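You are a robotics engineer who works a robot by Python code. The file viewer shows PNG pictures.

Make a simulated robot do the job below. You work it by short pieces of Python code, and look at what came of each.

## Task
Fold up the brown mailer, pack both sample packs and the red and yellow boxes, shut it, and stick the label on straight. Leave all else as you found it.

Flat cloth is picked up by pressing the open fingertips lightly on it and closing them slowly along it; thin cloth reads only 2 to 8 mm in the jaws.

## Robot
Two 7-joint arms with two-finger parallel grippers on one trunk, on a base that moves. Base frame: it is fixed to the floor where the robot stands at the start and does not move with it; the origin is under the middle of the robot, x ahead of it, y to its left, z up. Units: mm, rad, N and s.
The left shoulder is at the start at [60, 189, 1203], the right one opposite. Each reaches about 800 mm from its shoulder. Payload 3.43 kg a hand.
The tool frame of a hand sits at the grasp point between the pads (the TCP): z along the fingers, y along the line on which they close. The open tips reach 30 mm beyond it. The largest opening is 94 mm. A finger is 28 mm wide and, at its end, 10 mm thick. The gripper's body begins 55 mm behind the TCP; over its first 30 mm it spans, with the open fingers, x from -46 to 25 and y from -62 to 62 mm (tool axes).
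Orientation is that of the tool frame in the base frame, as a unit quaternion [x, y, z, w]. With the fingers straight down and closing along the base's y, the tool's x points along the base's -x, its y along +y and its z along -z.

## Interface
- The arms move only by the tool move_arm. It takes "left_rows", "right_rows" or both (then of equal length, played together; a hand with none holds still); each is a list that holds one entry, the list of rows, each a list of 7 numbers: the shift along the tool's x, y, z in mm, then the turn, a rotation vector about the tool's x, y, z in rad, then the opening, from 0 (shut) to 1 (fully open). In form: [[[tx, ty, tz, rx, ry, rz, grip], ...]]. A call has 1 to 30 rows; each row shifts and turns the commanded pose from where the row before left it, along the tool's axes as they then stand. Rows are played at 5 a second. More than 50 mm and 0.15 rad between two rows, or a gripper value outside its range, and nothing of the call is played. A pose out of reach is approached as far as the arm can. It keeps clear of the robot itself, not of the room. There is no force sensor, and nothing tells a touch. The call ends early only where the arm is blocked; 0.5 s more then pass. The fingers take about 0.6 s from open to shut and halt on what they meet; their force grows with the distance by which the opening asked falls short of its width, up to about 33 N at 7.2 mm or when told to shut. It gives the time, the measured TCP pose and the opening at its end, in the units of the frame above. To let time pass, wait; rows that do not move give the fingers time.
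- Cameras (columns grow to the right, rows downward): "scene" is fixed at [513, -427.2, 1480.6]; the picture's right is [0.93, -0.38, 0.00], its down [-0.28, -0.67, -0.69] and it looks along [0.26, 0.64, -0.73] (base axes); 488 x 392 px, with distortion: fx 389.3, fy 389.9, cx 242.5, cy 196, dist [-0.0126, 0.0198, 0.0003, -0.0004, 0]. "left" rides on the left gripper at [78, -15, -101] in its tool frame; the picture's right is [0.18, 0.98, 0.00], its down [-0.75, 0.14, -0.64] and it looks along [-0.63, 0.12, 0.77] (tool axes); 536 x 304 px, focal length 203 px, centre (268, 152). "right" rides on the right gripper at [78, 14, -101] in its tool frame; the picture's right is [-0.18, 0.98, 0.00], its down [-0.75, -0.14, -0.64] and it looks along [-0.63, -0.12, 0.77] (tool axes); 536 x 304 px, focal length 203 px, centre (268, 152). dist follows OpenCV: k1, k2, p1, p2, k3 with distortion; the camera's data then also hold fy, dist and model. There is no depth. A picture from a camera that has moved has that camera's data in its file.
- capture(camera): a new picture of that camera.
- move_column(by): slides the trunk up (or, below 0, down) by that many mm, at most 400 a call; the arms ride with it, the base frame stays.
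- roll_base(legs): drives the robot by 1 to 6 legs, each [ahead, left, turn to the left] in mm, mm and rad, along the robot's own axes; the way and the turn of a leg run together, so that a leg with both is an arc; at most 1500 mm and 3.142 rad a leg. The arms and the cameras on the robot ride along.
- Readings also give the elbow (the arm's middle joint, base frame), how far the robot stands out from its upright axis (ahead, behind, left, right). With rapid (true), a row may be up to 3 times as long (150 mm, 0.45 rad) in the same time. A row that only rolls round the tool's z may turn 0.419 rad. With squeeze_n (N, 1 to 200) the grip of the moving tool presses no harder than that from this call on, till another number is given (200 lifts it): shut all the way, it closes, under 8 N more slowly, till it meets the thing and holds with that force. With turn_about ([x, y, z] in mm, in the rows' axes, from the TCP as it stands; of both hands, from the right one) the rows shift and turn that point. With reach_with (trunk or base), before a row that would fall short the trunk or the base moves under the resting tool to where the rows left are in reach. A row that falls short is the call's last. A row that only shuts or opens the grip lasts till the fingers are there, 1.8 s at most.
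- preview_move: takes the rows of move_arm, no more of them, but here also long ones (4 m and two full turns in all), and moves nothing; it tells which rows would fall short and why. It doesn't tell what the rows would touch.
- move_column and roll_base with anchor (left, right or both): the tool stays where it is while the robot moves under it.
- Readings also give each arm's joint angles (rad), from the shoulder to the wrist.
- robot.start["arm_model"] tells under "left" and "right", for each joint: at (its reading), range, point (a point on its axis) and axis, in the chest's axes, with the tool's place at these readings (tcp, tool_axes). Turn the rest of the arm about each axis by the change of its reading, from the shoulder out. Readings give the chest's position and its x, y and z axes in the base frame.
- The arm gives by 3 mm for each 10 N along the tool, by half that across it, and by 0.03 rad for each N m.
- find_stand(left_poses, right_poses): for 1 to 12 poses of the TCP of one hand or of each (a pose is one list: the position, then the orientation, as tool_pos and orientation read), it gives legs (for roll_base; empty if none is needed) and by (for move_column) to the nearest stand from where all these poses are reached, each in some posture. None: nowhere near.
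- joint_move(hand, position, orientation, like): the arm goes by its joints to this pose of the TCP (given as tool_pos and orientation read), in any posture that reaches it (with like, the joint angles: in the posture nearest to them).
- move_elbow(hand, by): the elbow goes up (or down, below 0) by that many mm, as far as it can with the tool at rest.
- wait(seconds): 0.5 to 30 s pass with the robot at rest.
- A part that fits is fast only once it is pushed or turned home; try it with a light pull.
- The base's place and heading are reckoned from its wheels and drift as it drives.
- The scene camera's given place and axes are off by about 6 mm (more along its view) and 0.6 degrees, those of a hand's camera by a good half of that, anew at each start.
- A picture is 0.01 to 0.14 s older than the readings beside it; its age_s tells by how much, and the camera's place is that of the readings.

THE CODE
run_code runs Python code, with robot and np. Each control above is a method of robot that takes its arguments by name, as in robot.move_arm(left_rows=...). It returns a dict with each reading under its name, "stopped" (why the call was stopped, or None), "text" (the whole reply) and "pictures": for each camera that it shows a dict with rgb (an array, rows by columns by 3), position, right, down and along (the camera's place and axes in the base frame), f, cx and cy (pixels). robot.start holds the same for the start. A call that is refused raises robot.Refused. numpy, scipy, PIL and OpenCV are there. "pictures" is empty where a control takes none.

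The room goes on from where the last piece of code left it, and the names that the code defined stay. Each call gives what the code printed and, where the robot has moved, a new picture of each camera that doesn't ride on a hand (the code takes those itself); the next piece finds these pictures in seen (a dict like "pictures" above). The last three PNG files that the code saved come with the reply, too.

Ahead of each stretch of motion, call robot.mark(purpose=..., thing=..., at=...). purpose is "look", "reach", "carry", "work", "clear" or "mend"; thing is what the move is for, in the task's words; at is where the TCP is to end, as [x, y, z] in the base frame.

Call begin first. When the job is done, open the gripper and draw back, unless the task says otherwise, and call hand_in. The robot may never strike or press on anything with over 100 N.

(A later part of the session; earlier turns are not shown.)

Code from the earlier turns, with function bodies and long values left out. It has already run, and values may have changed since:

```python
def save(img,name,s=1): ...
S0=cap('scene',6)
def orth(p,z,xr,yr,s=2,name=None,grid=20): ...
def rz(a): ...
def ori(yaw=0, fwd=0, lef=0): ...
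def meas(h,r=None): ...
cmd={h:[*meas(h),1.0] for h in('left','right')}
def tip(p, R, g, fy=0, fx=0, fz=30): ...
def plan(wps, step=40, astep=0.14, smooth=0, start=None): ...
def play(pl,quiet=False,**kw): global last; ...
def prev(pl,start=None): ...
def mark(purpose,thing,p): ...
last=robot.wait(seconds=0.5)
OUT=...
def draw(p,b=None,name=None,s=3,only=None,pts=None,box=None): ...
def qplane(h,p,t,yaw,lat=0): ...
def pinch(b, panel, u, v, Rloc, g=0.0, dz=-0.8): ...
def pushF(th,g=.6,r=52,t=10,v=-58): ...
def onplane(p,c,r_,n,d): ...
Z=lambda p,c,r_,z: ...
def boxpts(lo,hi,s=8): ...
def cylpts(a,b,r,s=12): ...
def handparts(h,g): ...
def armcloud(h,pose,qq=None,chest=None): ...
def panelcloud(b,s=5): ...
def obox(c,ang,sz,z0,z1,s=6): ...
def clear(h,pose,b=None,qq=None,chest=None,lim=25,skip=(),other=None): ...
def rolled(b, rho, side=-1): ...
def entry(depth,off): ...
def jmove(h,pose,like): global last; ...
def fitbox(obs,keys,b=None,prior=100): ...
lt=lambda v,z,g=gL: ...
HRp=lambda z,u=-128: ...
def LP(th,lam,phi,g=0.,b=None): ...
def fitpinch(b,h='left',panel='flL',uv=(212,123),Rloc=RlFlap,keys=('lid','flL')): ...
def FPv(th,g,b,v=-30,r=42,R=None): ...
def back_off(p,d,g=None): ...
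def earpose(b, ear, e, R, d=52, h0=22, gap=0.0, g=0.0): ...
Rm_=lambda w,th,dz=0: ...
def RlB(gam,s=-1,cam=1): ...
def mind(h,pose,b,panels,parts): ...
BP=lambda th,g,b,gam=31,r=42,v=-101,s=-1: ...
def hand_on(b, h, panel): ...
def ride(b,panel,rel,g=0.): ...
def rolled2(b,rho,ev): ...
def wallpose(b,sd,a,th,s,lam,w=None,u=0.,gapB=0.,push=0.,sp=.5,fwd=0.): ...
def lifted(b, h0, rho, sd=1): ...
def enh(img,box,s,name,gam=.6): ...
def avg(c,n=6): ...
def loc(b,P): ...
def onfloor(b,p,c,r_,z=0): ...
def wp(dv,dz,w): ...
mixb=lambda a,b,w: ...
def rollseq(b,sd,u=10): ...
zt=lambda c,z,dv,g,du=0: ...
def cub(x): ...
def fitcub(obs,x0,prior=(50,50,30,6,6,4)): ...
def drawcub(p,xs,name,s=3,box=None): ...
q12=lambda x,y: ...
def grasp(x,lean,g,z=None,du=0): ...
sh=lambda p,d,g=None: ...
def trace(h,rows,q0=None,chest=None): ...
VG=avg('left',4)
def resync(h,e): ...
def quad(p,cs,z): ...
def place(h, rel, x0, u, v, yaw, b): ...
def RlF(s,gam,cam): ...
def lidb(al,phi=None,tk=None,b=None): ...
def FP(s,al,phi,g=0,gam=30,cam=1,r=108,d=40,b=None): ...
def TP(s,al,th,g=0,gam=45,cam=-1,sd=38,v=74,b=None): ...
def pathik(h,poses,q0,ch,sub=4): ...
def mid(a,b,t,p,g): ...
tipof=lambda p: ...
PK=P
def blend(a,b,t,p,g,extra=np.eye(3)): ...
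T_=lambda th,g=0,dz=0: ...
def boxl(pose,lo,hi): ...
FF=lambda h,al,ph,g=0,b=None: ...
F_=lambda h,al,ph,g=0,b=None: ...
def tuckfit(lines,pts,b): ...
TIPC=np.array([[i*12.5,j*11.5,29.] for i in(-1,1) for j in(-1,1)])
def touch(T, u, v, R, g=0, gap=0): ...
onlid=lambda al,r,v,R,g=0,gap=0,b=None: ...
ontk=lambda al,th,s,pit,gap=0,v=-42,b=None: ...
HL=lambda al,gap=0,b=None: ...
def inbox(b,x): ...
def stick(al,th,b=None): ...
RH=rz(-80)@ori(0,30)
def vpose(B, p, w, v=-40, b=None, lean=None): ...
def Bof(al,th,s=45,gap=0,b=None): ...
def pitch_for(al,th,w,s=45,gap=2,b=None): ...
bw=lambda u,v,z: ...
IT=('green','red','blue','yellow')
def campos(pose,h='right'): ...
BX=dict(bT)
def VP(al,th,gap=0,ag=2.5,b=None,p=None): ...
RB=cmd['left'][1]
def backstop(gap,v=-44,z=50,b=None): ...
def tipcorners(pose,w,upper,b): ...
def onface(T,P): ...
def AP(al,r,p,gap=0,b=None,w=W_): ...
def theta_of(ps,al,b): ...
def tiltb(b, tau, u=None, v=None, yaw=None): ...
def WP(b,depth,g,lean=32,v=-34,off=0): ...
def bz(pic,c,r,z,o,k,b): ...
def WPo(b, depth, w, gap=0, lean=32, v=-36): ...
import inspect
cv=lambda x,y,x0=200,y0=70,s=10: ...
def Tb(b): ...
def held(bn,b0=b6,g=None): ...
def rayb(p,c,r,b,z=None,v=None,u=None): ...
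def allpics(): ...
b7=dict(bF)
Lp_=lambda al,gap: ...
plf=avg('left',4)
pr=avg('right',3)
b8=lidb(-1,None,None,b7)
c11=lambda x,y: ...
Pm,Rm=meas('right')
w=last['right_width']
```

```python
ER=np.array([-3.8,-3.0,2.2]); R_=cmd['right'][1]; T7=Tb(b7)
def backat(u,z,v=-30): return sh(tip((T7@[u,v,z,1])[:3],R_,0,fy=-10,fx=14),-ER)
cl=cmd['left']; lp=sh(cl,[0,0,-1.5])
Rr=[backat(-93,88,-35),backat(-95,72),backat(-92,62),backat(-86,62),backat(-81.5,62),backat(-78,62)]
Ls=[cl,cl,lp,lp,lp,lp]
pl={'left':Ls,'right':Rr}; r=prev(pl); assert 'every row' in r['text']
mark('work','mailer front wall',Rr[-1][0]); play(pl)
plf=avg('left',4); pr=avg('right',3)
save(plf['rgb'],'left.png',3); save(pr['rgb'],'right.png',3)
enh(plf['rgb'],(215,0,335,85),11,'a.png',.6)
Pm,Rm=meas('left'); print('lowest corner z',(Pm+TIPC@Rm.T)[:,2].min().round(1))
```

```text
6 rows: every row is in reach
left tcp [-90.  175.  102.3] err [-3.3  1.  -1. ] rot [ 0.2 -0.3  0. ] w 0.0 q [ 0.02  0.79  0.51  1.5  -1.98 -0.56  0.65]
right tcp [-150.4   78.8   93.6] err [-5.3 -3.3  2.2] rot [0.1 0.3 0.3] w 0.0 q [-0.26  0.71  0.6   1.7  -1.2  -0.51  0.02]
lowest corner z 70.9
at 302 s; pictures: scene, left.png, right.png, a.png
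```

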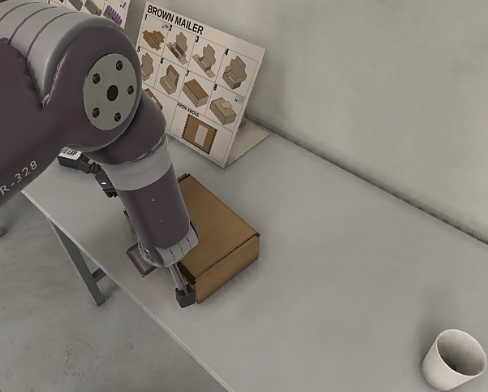

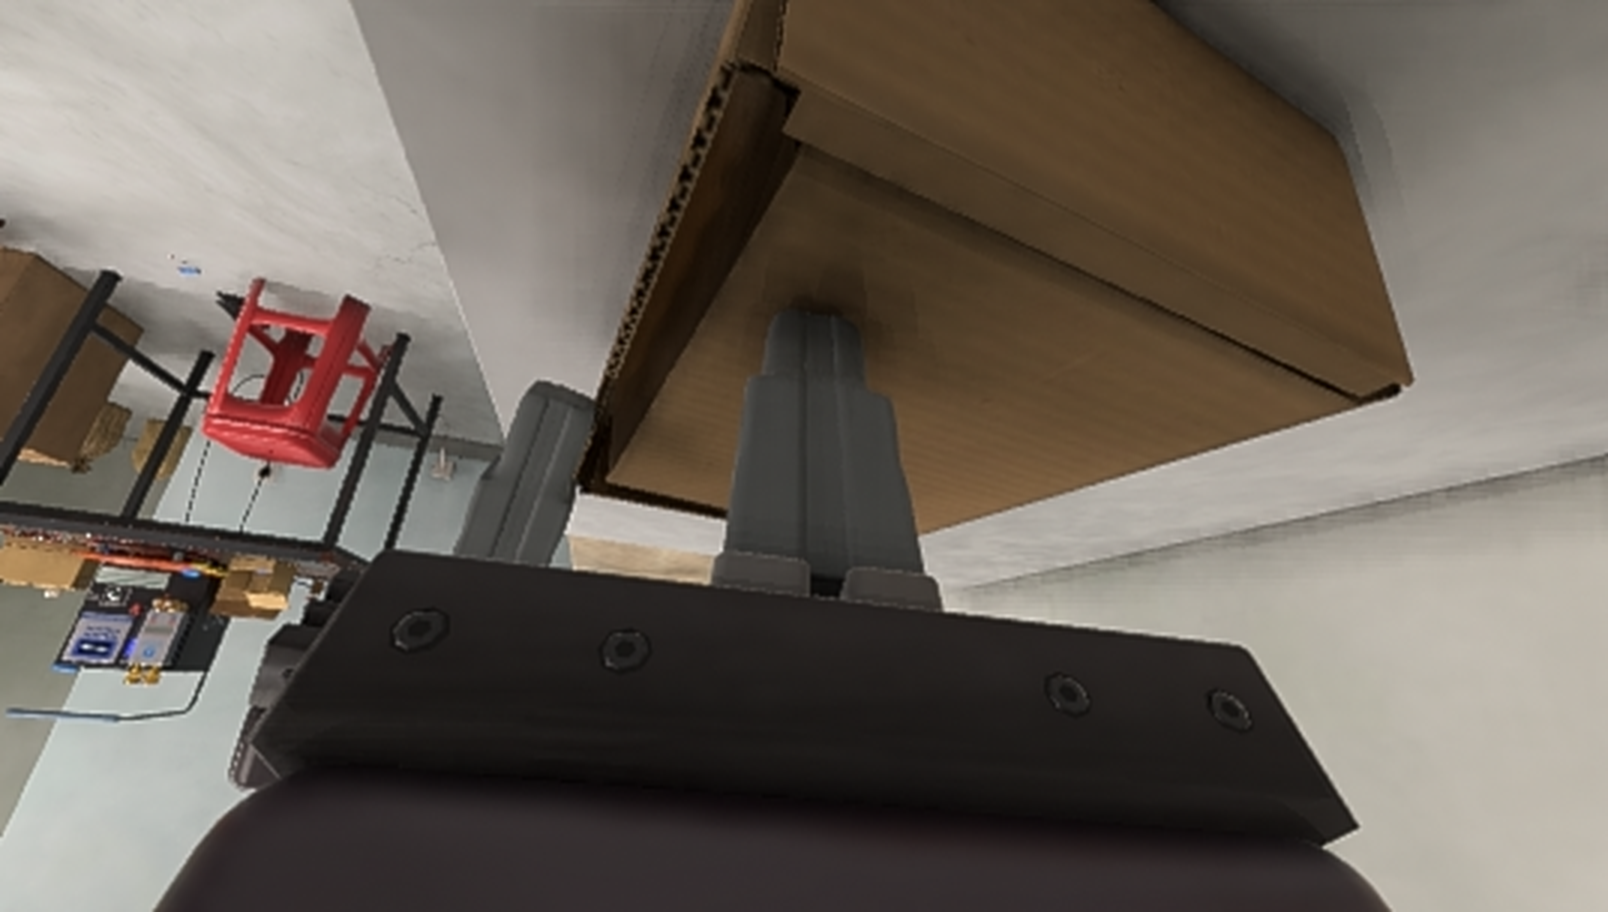

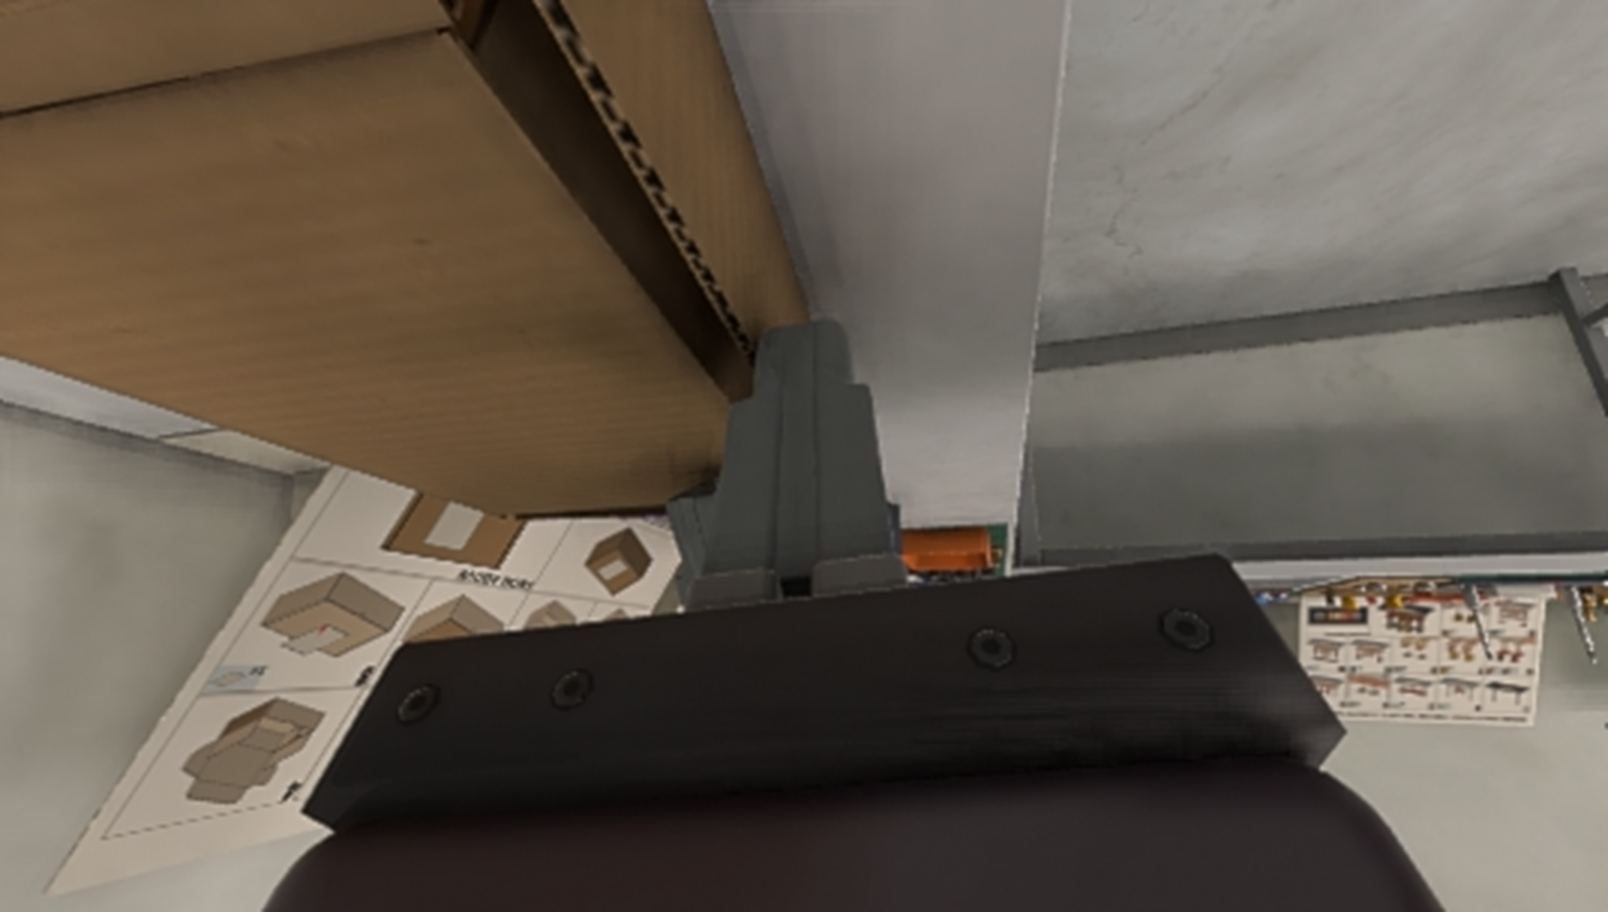

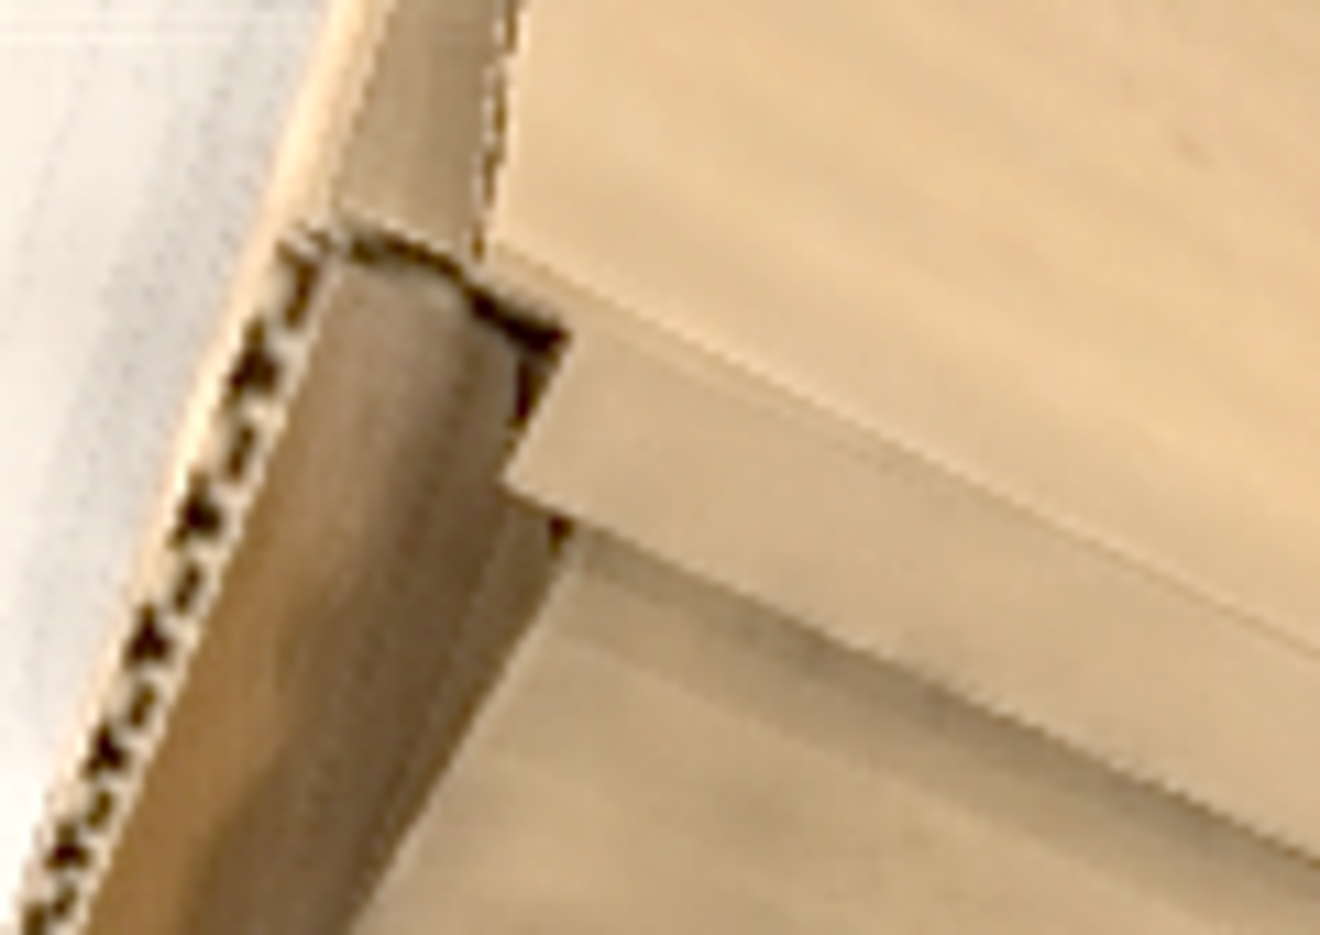

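```python
def linefit(P):
    P=np.array(P); d=P[-1]-P[0]; return np.degrees(np.arctan2(-d[0],d[1]))
A=[Z(pr,0,357,74.5),Z(pr,500,514,74.5)]; print('R back',np.round(A,1),linefit(A))
A=[Z(plf,930,531,74.5),Z(plf,1355,404,74.5)]; print('L back',np.round(A,1),linefit(A))
A=[Z(pr,553,0,72),Z(pr,757,345,72)]; print('R rim out',np.round(A,1),linefit(A))
A=[Z(plf,600,400,72),Z(plf,719,62,72)]; print('L rim out',np.round(A,1),linefit(A))
A=[Z(plf,783,130,74.5),Z(plf,1360,400,74.5)]; print('L spine in',np.round(A,1),np.degrees(np.arctan2(*(A[1]-A[0])[[1,0]])))
A=[Z(pr,447,30,74.5),Z(pr,0,113,74.5)]; print('R spine in',np.round(A,1),np.degrees(np.arctan2(*(A[1]-A[0])[[1,0]])))
print(np.round(RB,2),np.round(RH,2))
```

```text
R back [[ 18.8  25.5  74.5]
 [ 27.2 181.5  74.5]] -3.0654358654316716
L back [[ 16.9  39.1  74.5]
 [ 36.3 203.4  74.5]] -6.723660142854183
R rim out [[-146.6   -3.8   72. ]
 [-140.7   68.6   72. ]] -4.619685963995627
L rim out [[-134.4  107.6   72. ]
 [-121.9  227.2   72. ]] -5.943892997972676
L spine in [[-111.5  222.7   74.5]
 [  35.1  205.2   74.5]] -6.821087788639912
R spine in [[-135.7   -5.7   74.5]
 [ -76.3  -12.4   74.5]] -6.491405579971143
[[-0.15  0.98  0.09]
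 [ 0.85  0.17 -0.49]
 [-0.5   0.   -0.87]] [[-0.15  0.98  0.09]
 [ 0.85  0.17 -0.49]
 [-0.5   0.   -0.87]]
at 302 s; pictures: none, as the robot has not moved
```

```python
b9=dict(b7); b9.update(u=-50.3,v=100.7,yaw=-6.2,back=89.5,front=83.5); b9=lidb(-1,None,None,b9); T9=Tb(b9); Ti=np.linalg.inv(T9)
RB2=rz(-87)@ori(0,30)
Pm,Rm=meas('right'); Q=armcloud('right',[Pm,Rm,0])['finger']; Q=Q@Ti[:3,:3].T+Ti[:3,3]; Q=Q[Q[:,2]<73]; m=Q[:,0]>Q[:,0].max()-1.2; print('right contact',Q[m].min(0).round(1),Q[m].max(0).round(1))
def behind(u,z,vc=-22):
    ps=tip((T9@[95,-35,z,1])[:3],RB2,0); Q=armcloud('left',ps)['finger']; Q=Q@Ti[:3,:3].T+Ti[:3,3]; Q=Q[Q[:,2]<73]
    k=Q[np.argmin(Q[:,0])]; return sh(ps,T9[:3,:3]@[u-k[0],vc-k[1],0]),k
bs1,k=behind(81,56); print(k.round(1),inbox(b9,tipof(bs1)).round(1))
EL=np.array([-2.7,1.9,-2.1]); cl=cmd['left']
Ls=[sh(cl,[3,0,14]),sh(bs1,T9[:3,:3]@[-45,25,44]-EL),sh(bs1,T9[:3,:3]@[10,4,40]-EL),sh(bs1,T9[:3,:3]@[7,0,4]-EL),sh(bs1,-EL)]
pl=plan({'left':Ls},step=28,smooth=1); r=prev(pl)
for a in pl['left']: print(inbox(b9,tipof(a)).round(0),clear('left',sh(a,EL),b9,skip=IT,lim=12,other=armcloud('right',cmd['right'])))
```

```text
right contact [-84.6 -33.1  62. ] [-83.6 -13.1  72.7]
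[ 75.2 -12.8  71.4] [100.8 -44.2  56. ]
9 rows: every row is in reach
[-26.  46.  91.] finger-lid 12
[-6. 31. 95.] 
[14. 15. 97.] 
[33. -1. 99.] 
[ 55. -15. 100.] 
[ 77. -28. 101.] 
[100. -37.  99.] 
[112. -44.  80.] 
[104. -46.  58.] finger-back 5, finger-lid 5
at 302 s; pictures: scene
```

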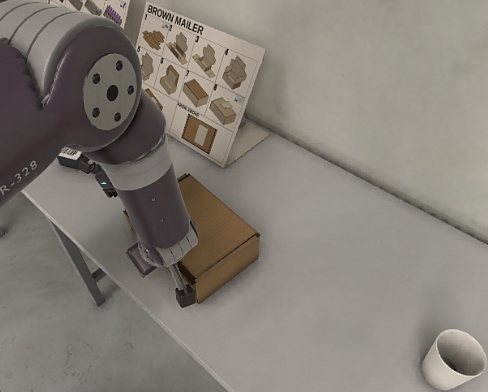

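```python
pl={'left':[sh(cl,[1,0,7])]+pl['left']}
mark('reach','mailer back wall',bs1[0]); play(pl)
plf=avg('left',4); pr=avg('right',3)
save(plf['rgb'],'left.png',3); save(pr['rgb'],'right.png',3)
enh(plf['rgb'],(210,70,320,170),10,'a.png',.6)
```

```text
left tcp [43.7 60.1 83.3] err [-3.3  1.1 -0.8] rot [ 0.4 -0.1  0.2] w 0.0 q [-0.19  1.47  0.01  0.75 -2.48 -0.89  1.4 ]
right tcp [-150.2   78.8   93.3] err [-5.1 -3.2  1.9] rot [0.  0.2 0.1] w 0.0 q [-0.26  0.71  0.6   1.7  -1.19 -0.51  0.02]
at 305 s; pictures: scene, left.png, right.png, a.png
```

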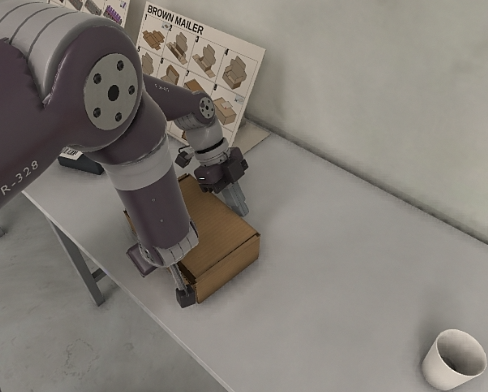

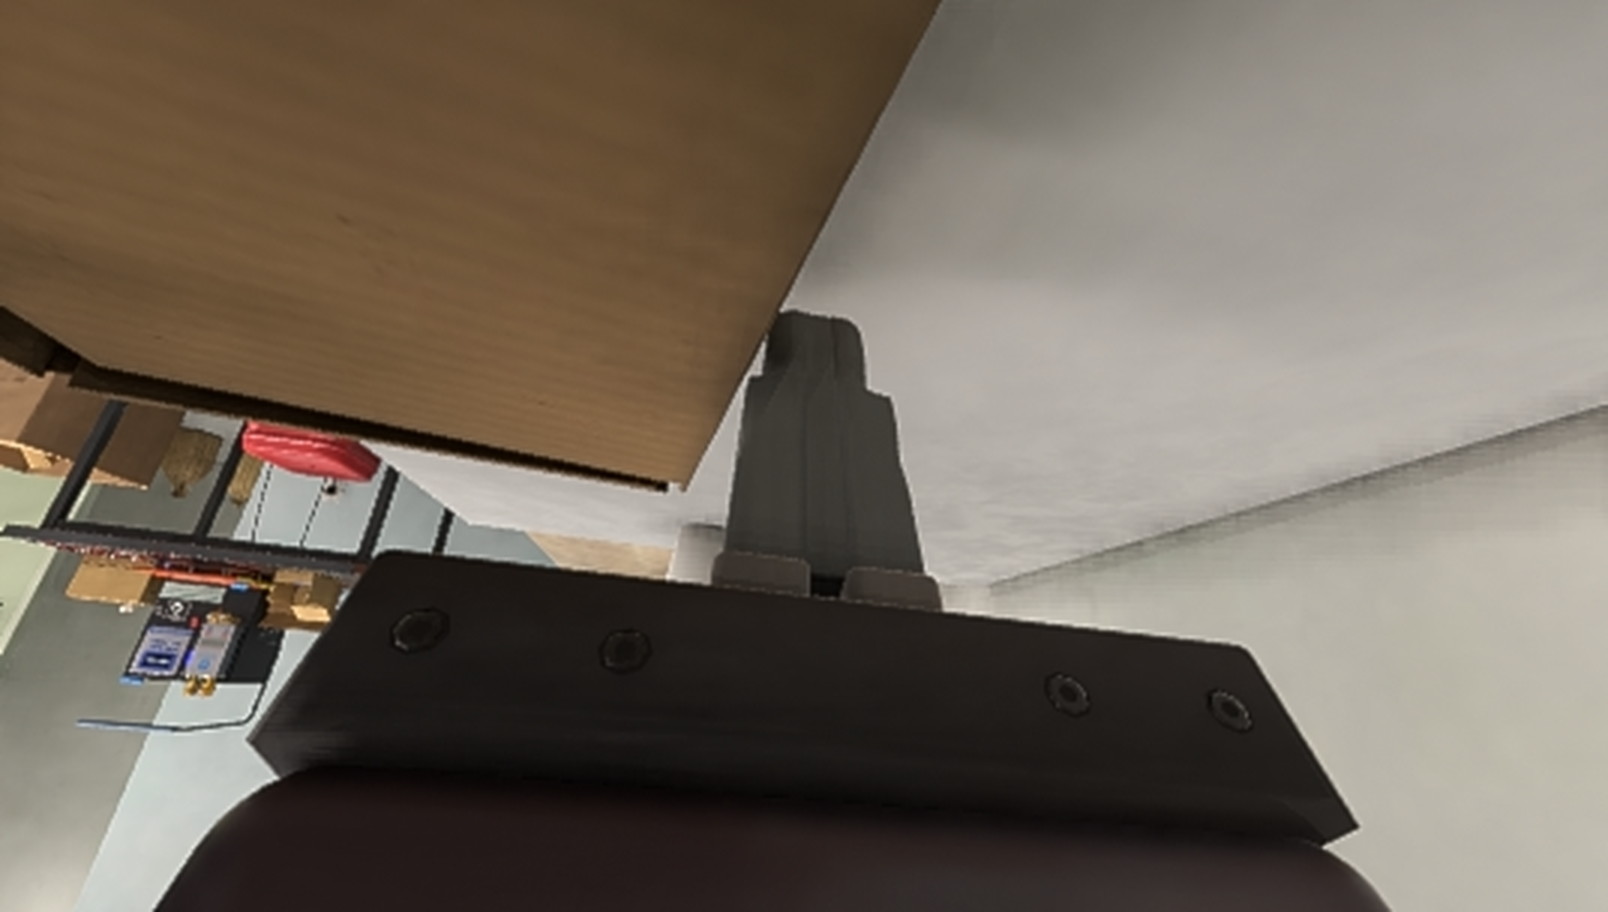

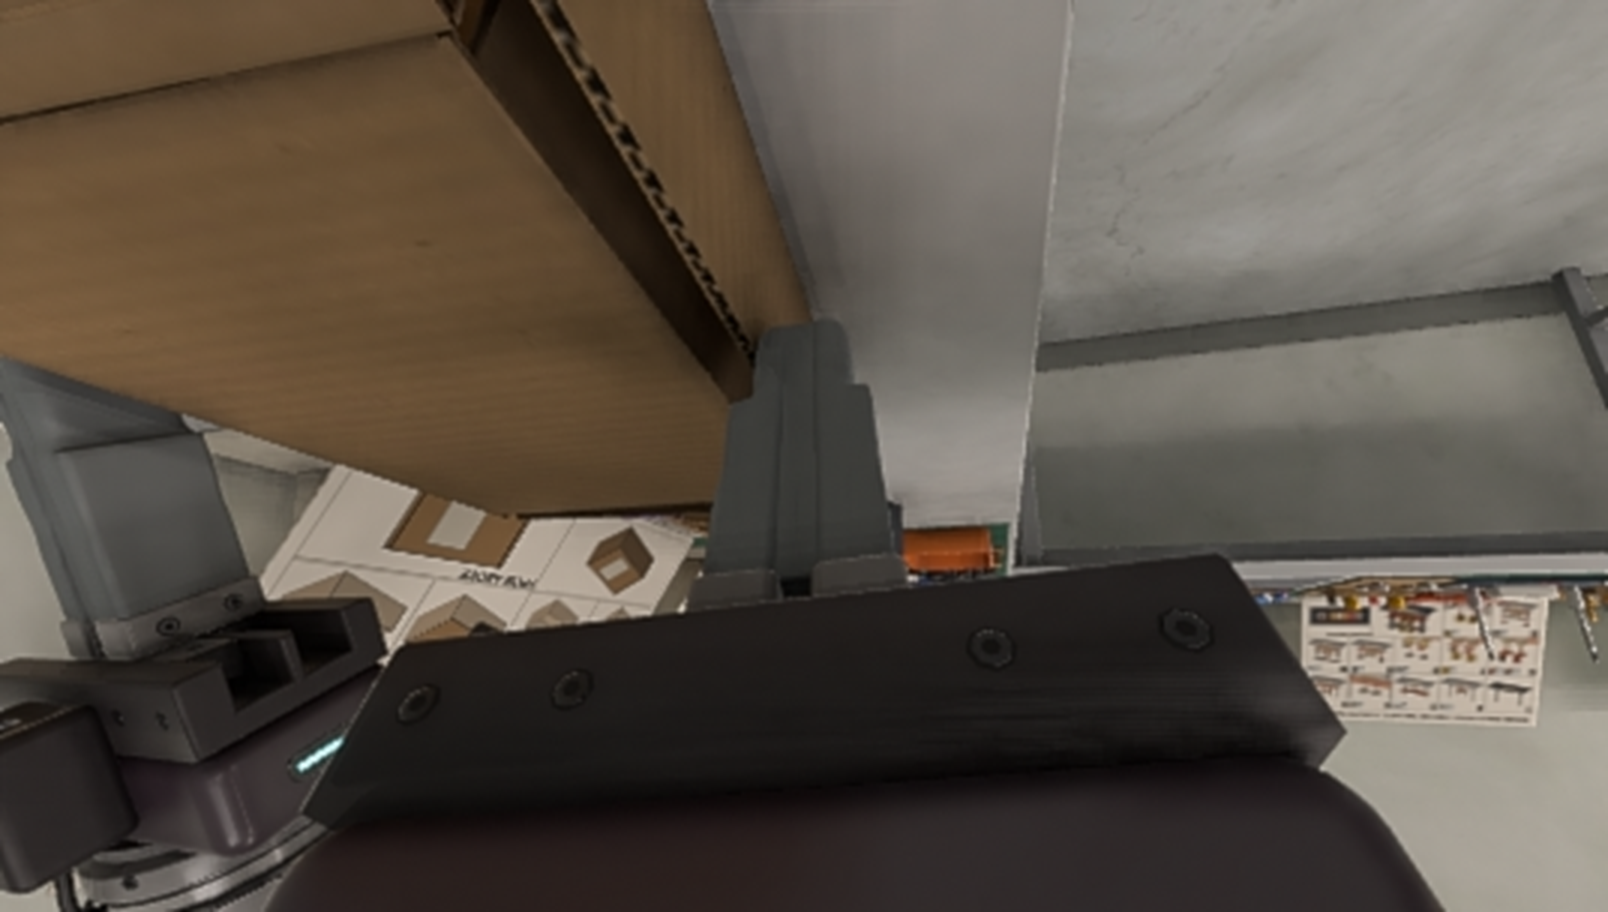

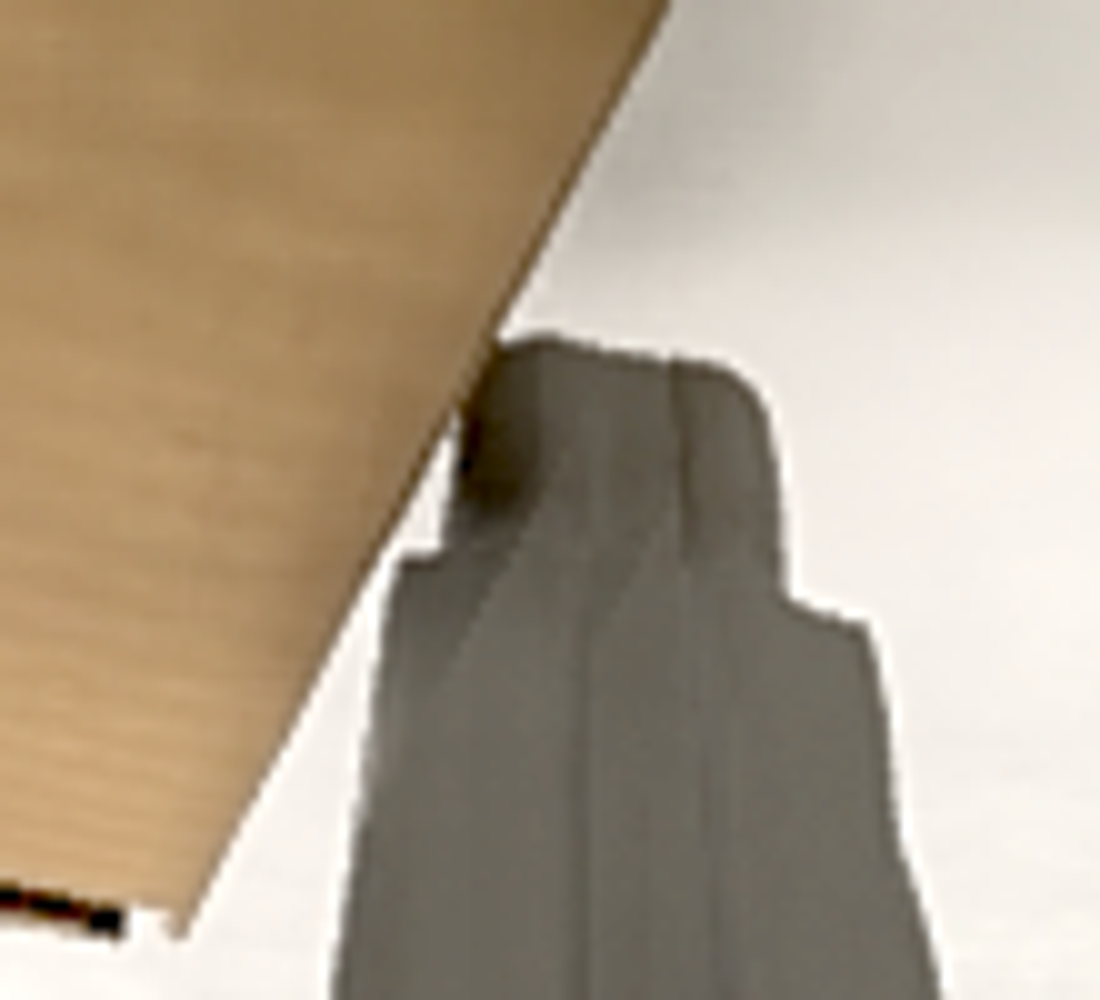

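```python
f9=T9[:3,0]; cl=cmd['left']; cr=cmd['right']
pl={'left':[sh(cl,-f9*d) for d in (3,5.5,6.5,6.5)],'right':[sh(cr,f9*d) for d in (0,1.5,4,6.5)]}
mark('work','mailer front wall',pl['right'][-1][0]); prB=pr; play(pl)
plf=avg('left',4); pr=avg('right',3)
save(plf['rgb'],'left.png',3); save(pr['rgb'],'right.png',3)
```

```text
left tcp [38.5 60.8 82.4] err [-2.1  1.1 -1.7] rot [ 0.4 -0.3 -0.1] w 0.0 q [-0.19  1.43  0.04  0.8  -2.46 -0.86  1.36]
right tcp [-143.6   78.5   94.1] err [-5.  -2.9  2.7] rot [-0.1  0.6  0.2] w 0.0 q [-0.25  0.73  0.57  1.7  -1.23 -0.5   0.06]
at 306 s; pictures: scene, left.png, right.png
```

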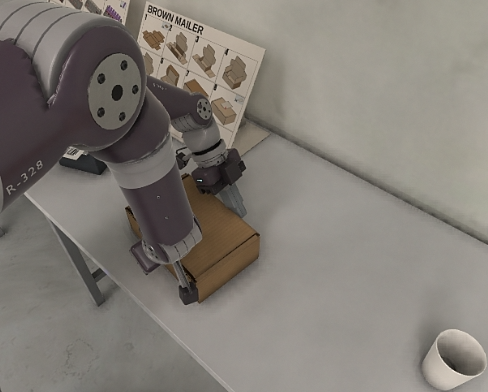

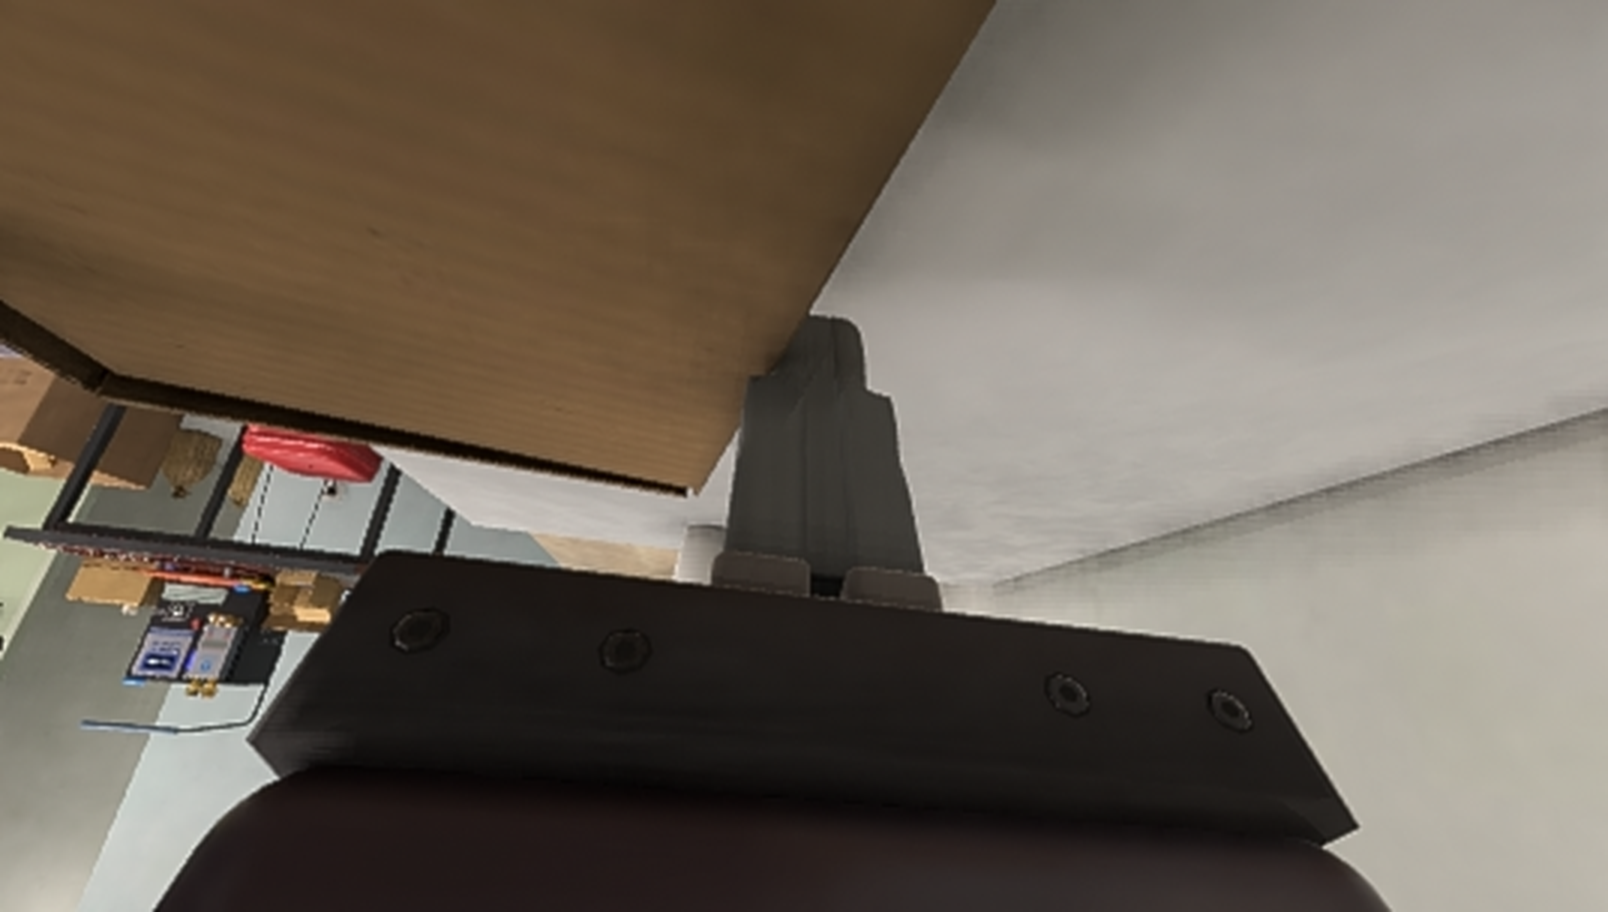

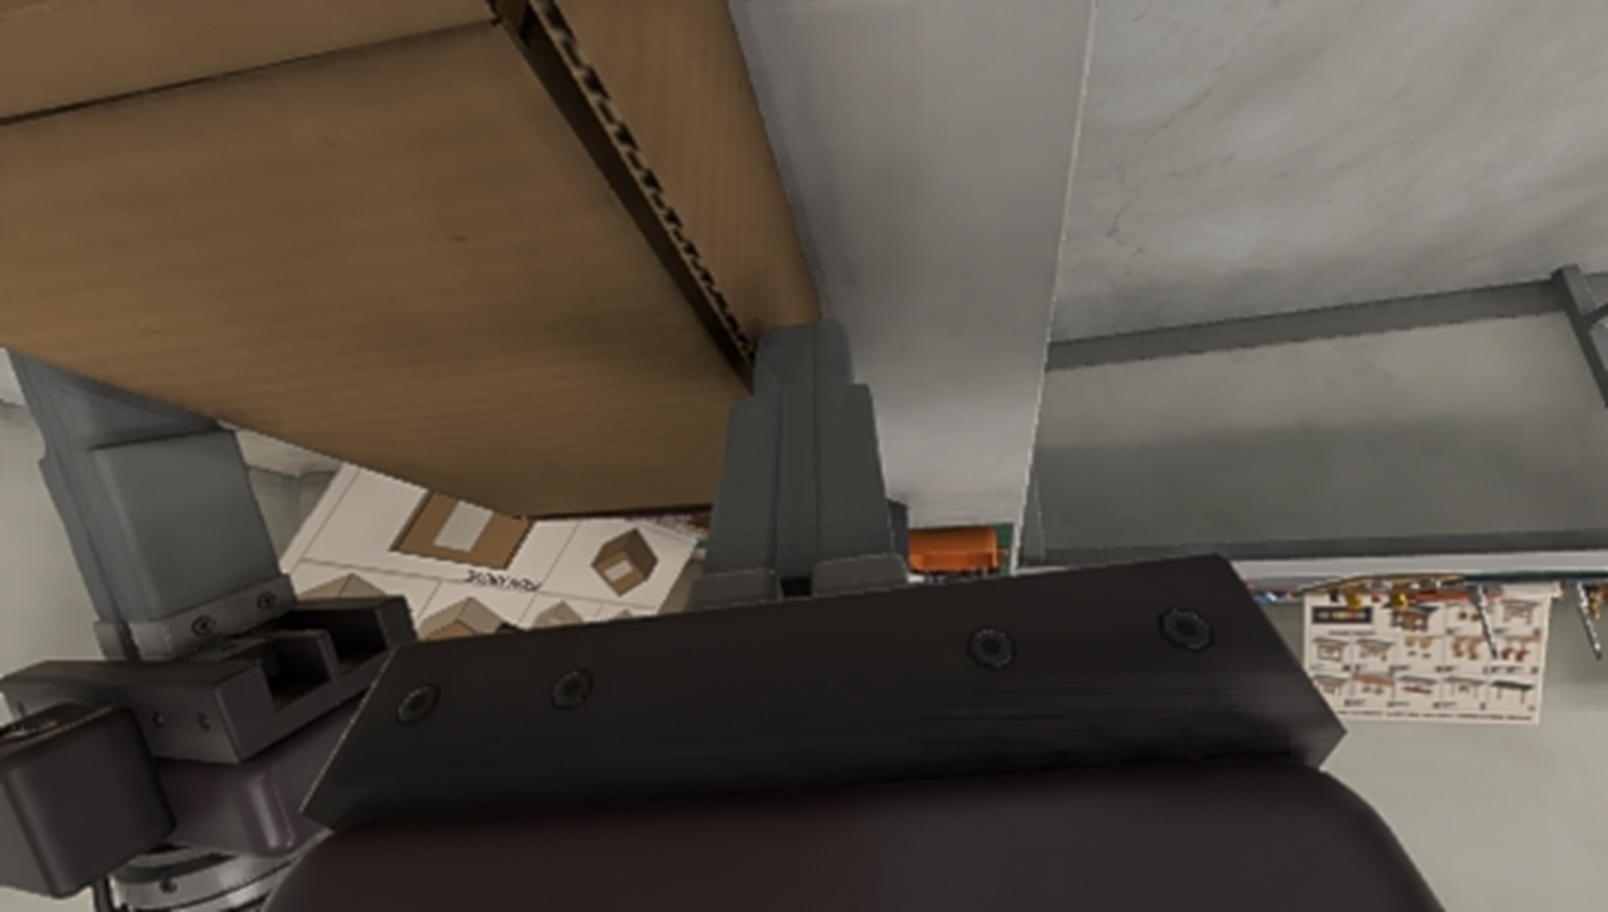

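```python
cl=cmd['left']; cr=cmd['right']
mark('work','mailer front wall',sh(cr,f9*3.5)[0])
play({'right':[sh(cr,f9*2),sh(cr,f9*3.5)]})
pr=avg('right',2); save(pr['rgb'],'a.png',3)
mark('clear','mailer',sh(cr,-f9*14)[0])
play({'right':[sh(cr,-f9*4),sh(cr,-f9*13+[0,0,4])],'left':[sh(cl,f9*2),sh(cl,f9*8+[0,0,4])]})
plf=avg('left',4); pr=avg('right',3)
save(plf['rgb'],'left.png',3); save(pr['rgb'],'right.png',3)
```

```text
left tcp [38.4 61.1 82.5] err [-2.2  1.4 -1.6] rot [ 0.4 -0.3 -0.1] w 0.0 q [-0.19  1.43  0.04  0.8  -2.46 -0.86  1.36]
right tcp [-140.4   78.8   94.7] err [-5.3 -2.2  3.3] rot [-0.1  0.6  0.2] w 0.0 q [-0.25  0.74  0.56  1.69 -1.25 -0.5   0.08]
left tcp [45.6 59.8 85.8] err [-3.   1.  -2.3] rot [ 0.3 -0.2  0.2] w 0.0 q [-0.19  1.47  0.01  0.74 -2.48 -0.9   1.4 ]
right tcp [-155.7   80.1   98.8] err [-4.2 -2.7  3.4] rot [-0.1  0.2  0.2] w 0.0 q [-0.27  0.68  0.62  1.72 -1.17 -0.51 -0.  ]
at 308 s; pictures: scene, a.png, left.png, right.png
```

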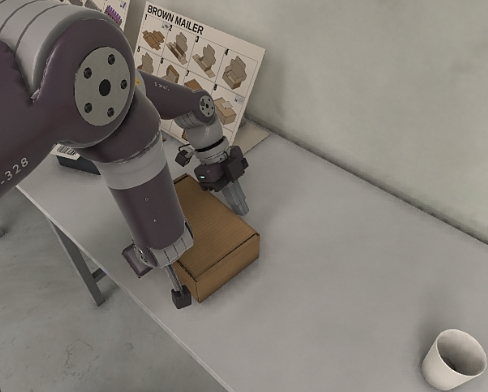

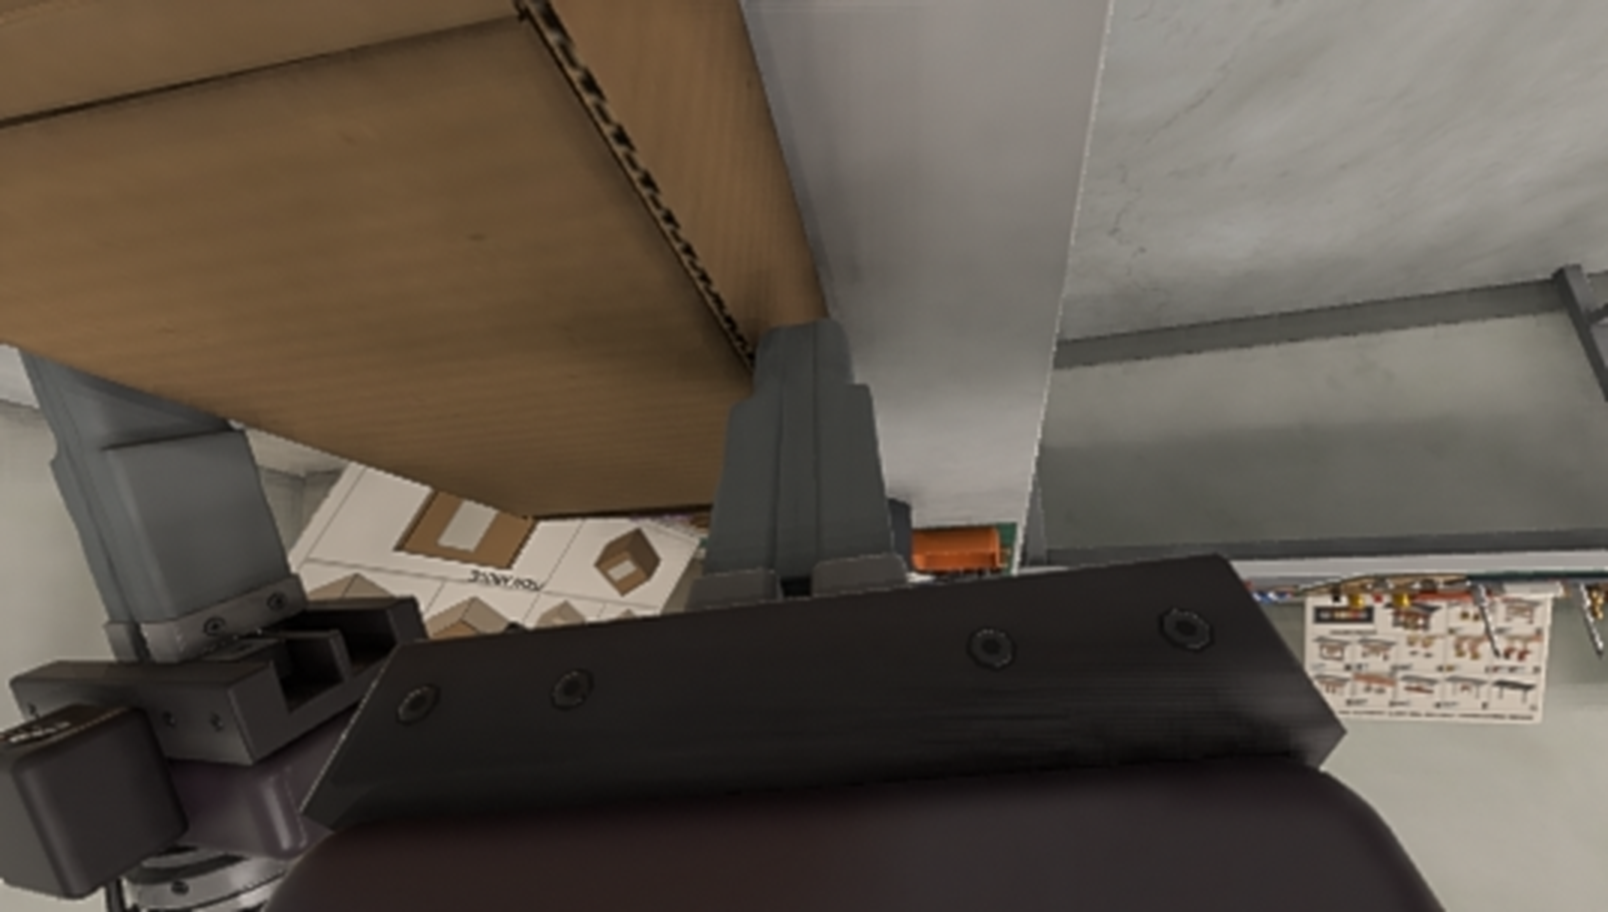

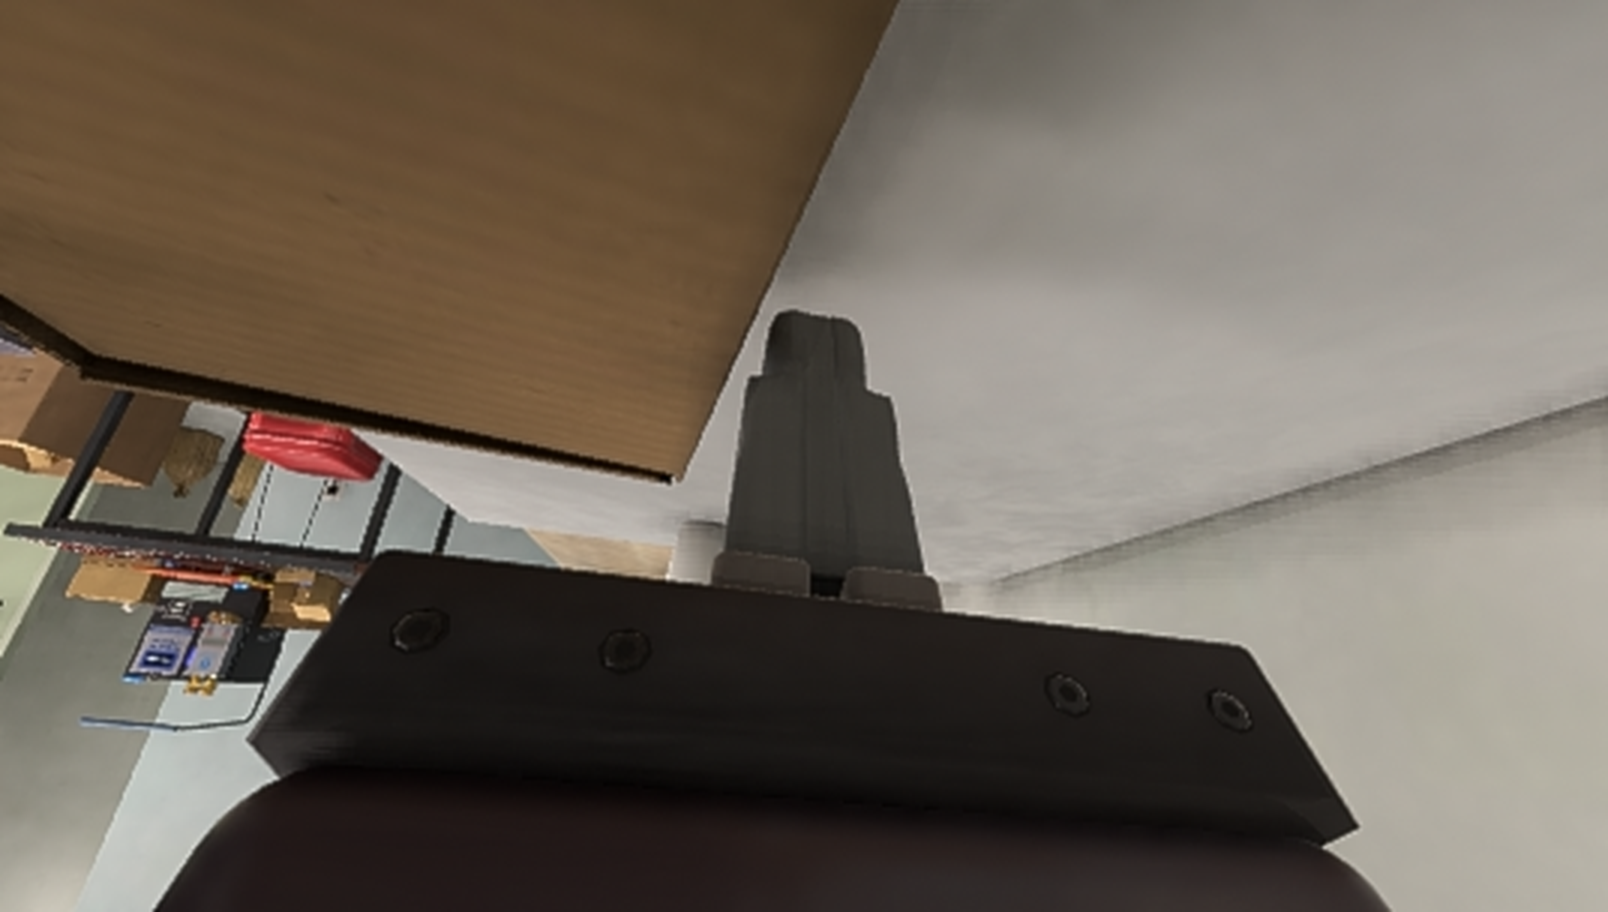

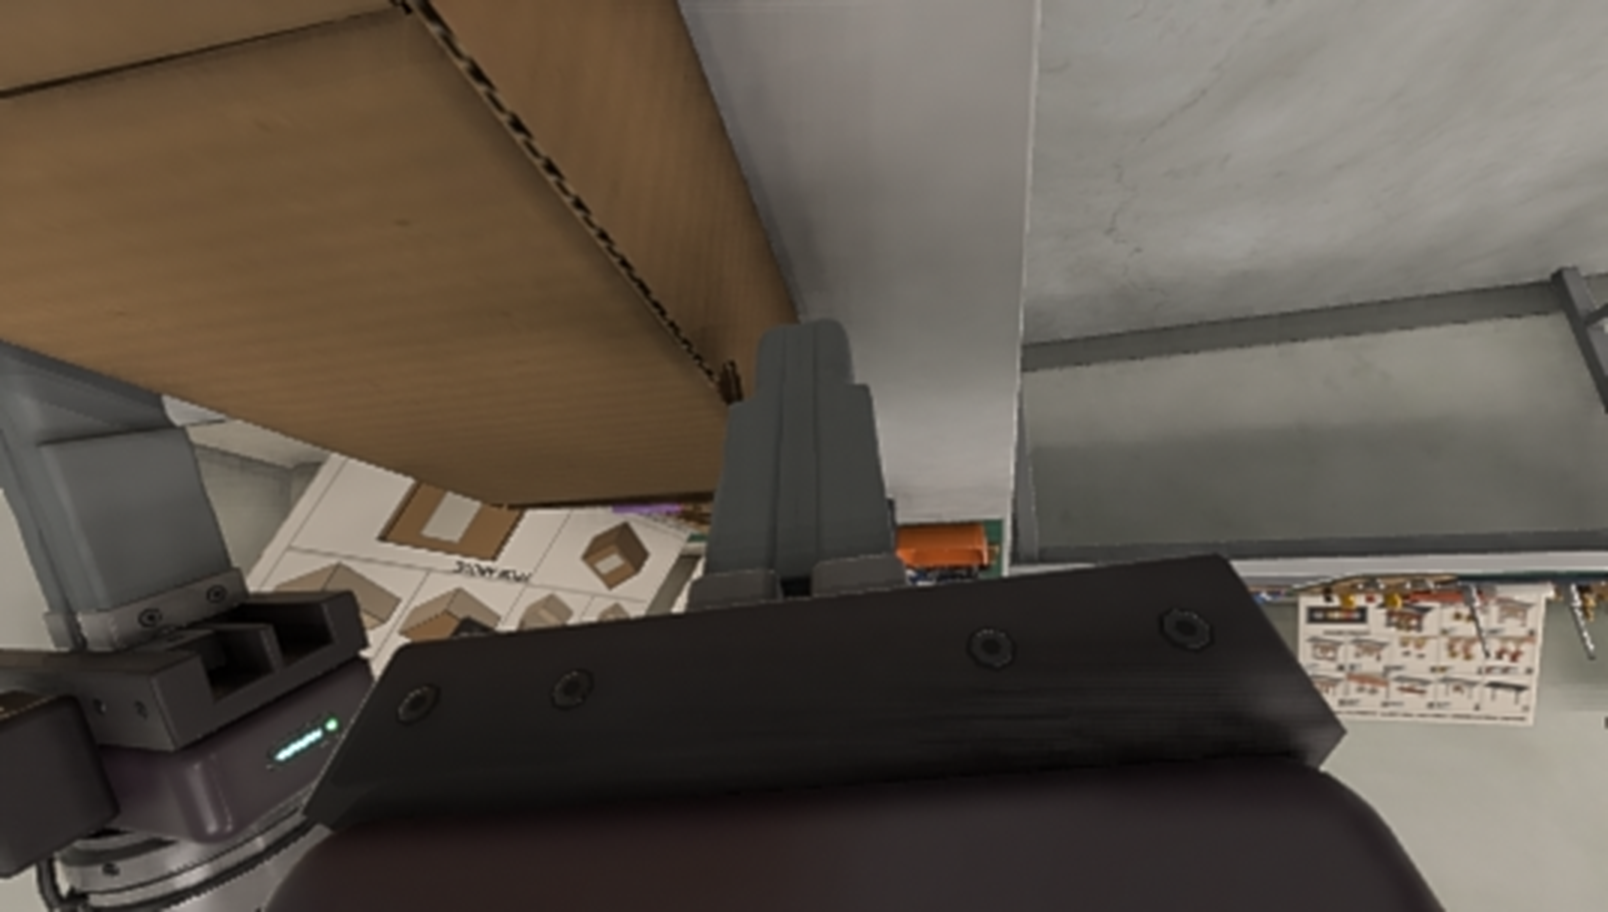

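```python
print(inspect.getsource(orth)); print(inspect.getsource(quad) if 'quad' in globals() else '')
save(VG['rgb'],'a.png',3)
enh(S0['rgb'],(20,110,140,200),11,'b.png',.8)
enh(S0['rgb'],(130,0,275,175),7,'c.png',.8)
print(VG['position'], S0['position'])
```

```text
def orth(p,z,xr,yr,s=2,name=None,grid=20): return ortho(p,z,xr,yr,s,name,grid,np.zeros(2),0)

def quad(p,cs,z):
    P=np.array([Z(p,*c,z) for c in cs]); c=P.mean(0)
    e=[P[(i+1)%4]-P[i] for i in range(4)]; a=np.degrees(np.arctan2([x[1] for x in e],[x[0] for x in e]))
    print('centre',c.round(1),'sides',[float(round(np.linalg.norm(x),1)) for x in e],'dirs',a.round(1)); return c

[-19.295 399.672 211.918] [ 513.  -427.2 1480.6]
at 308 s; pictures: a.png, b.png, c.png
```

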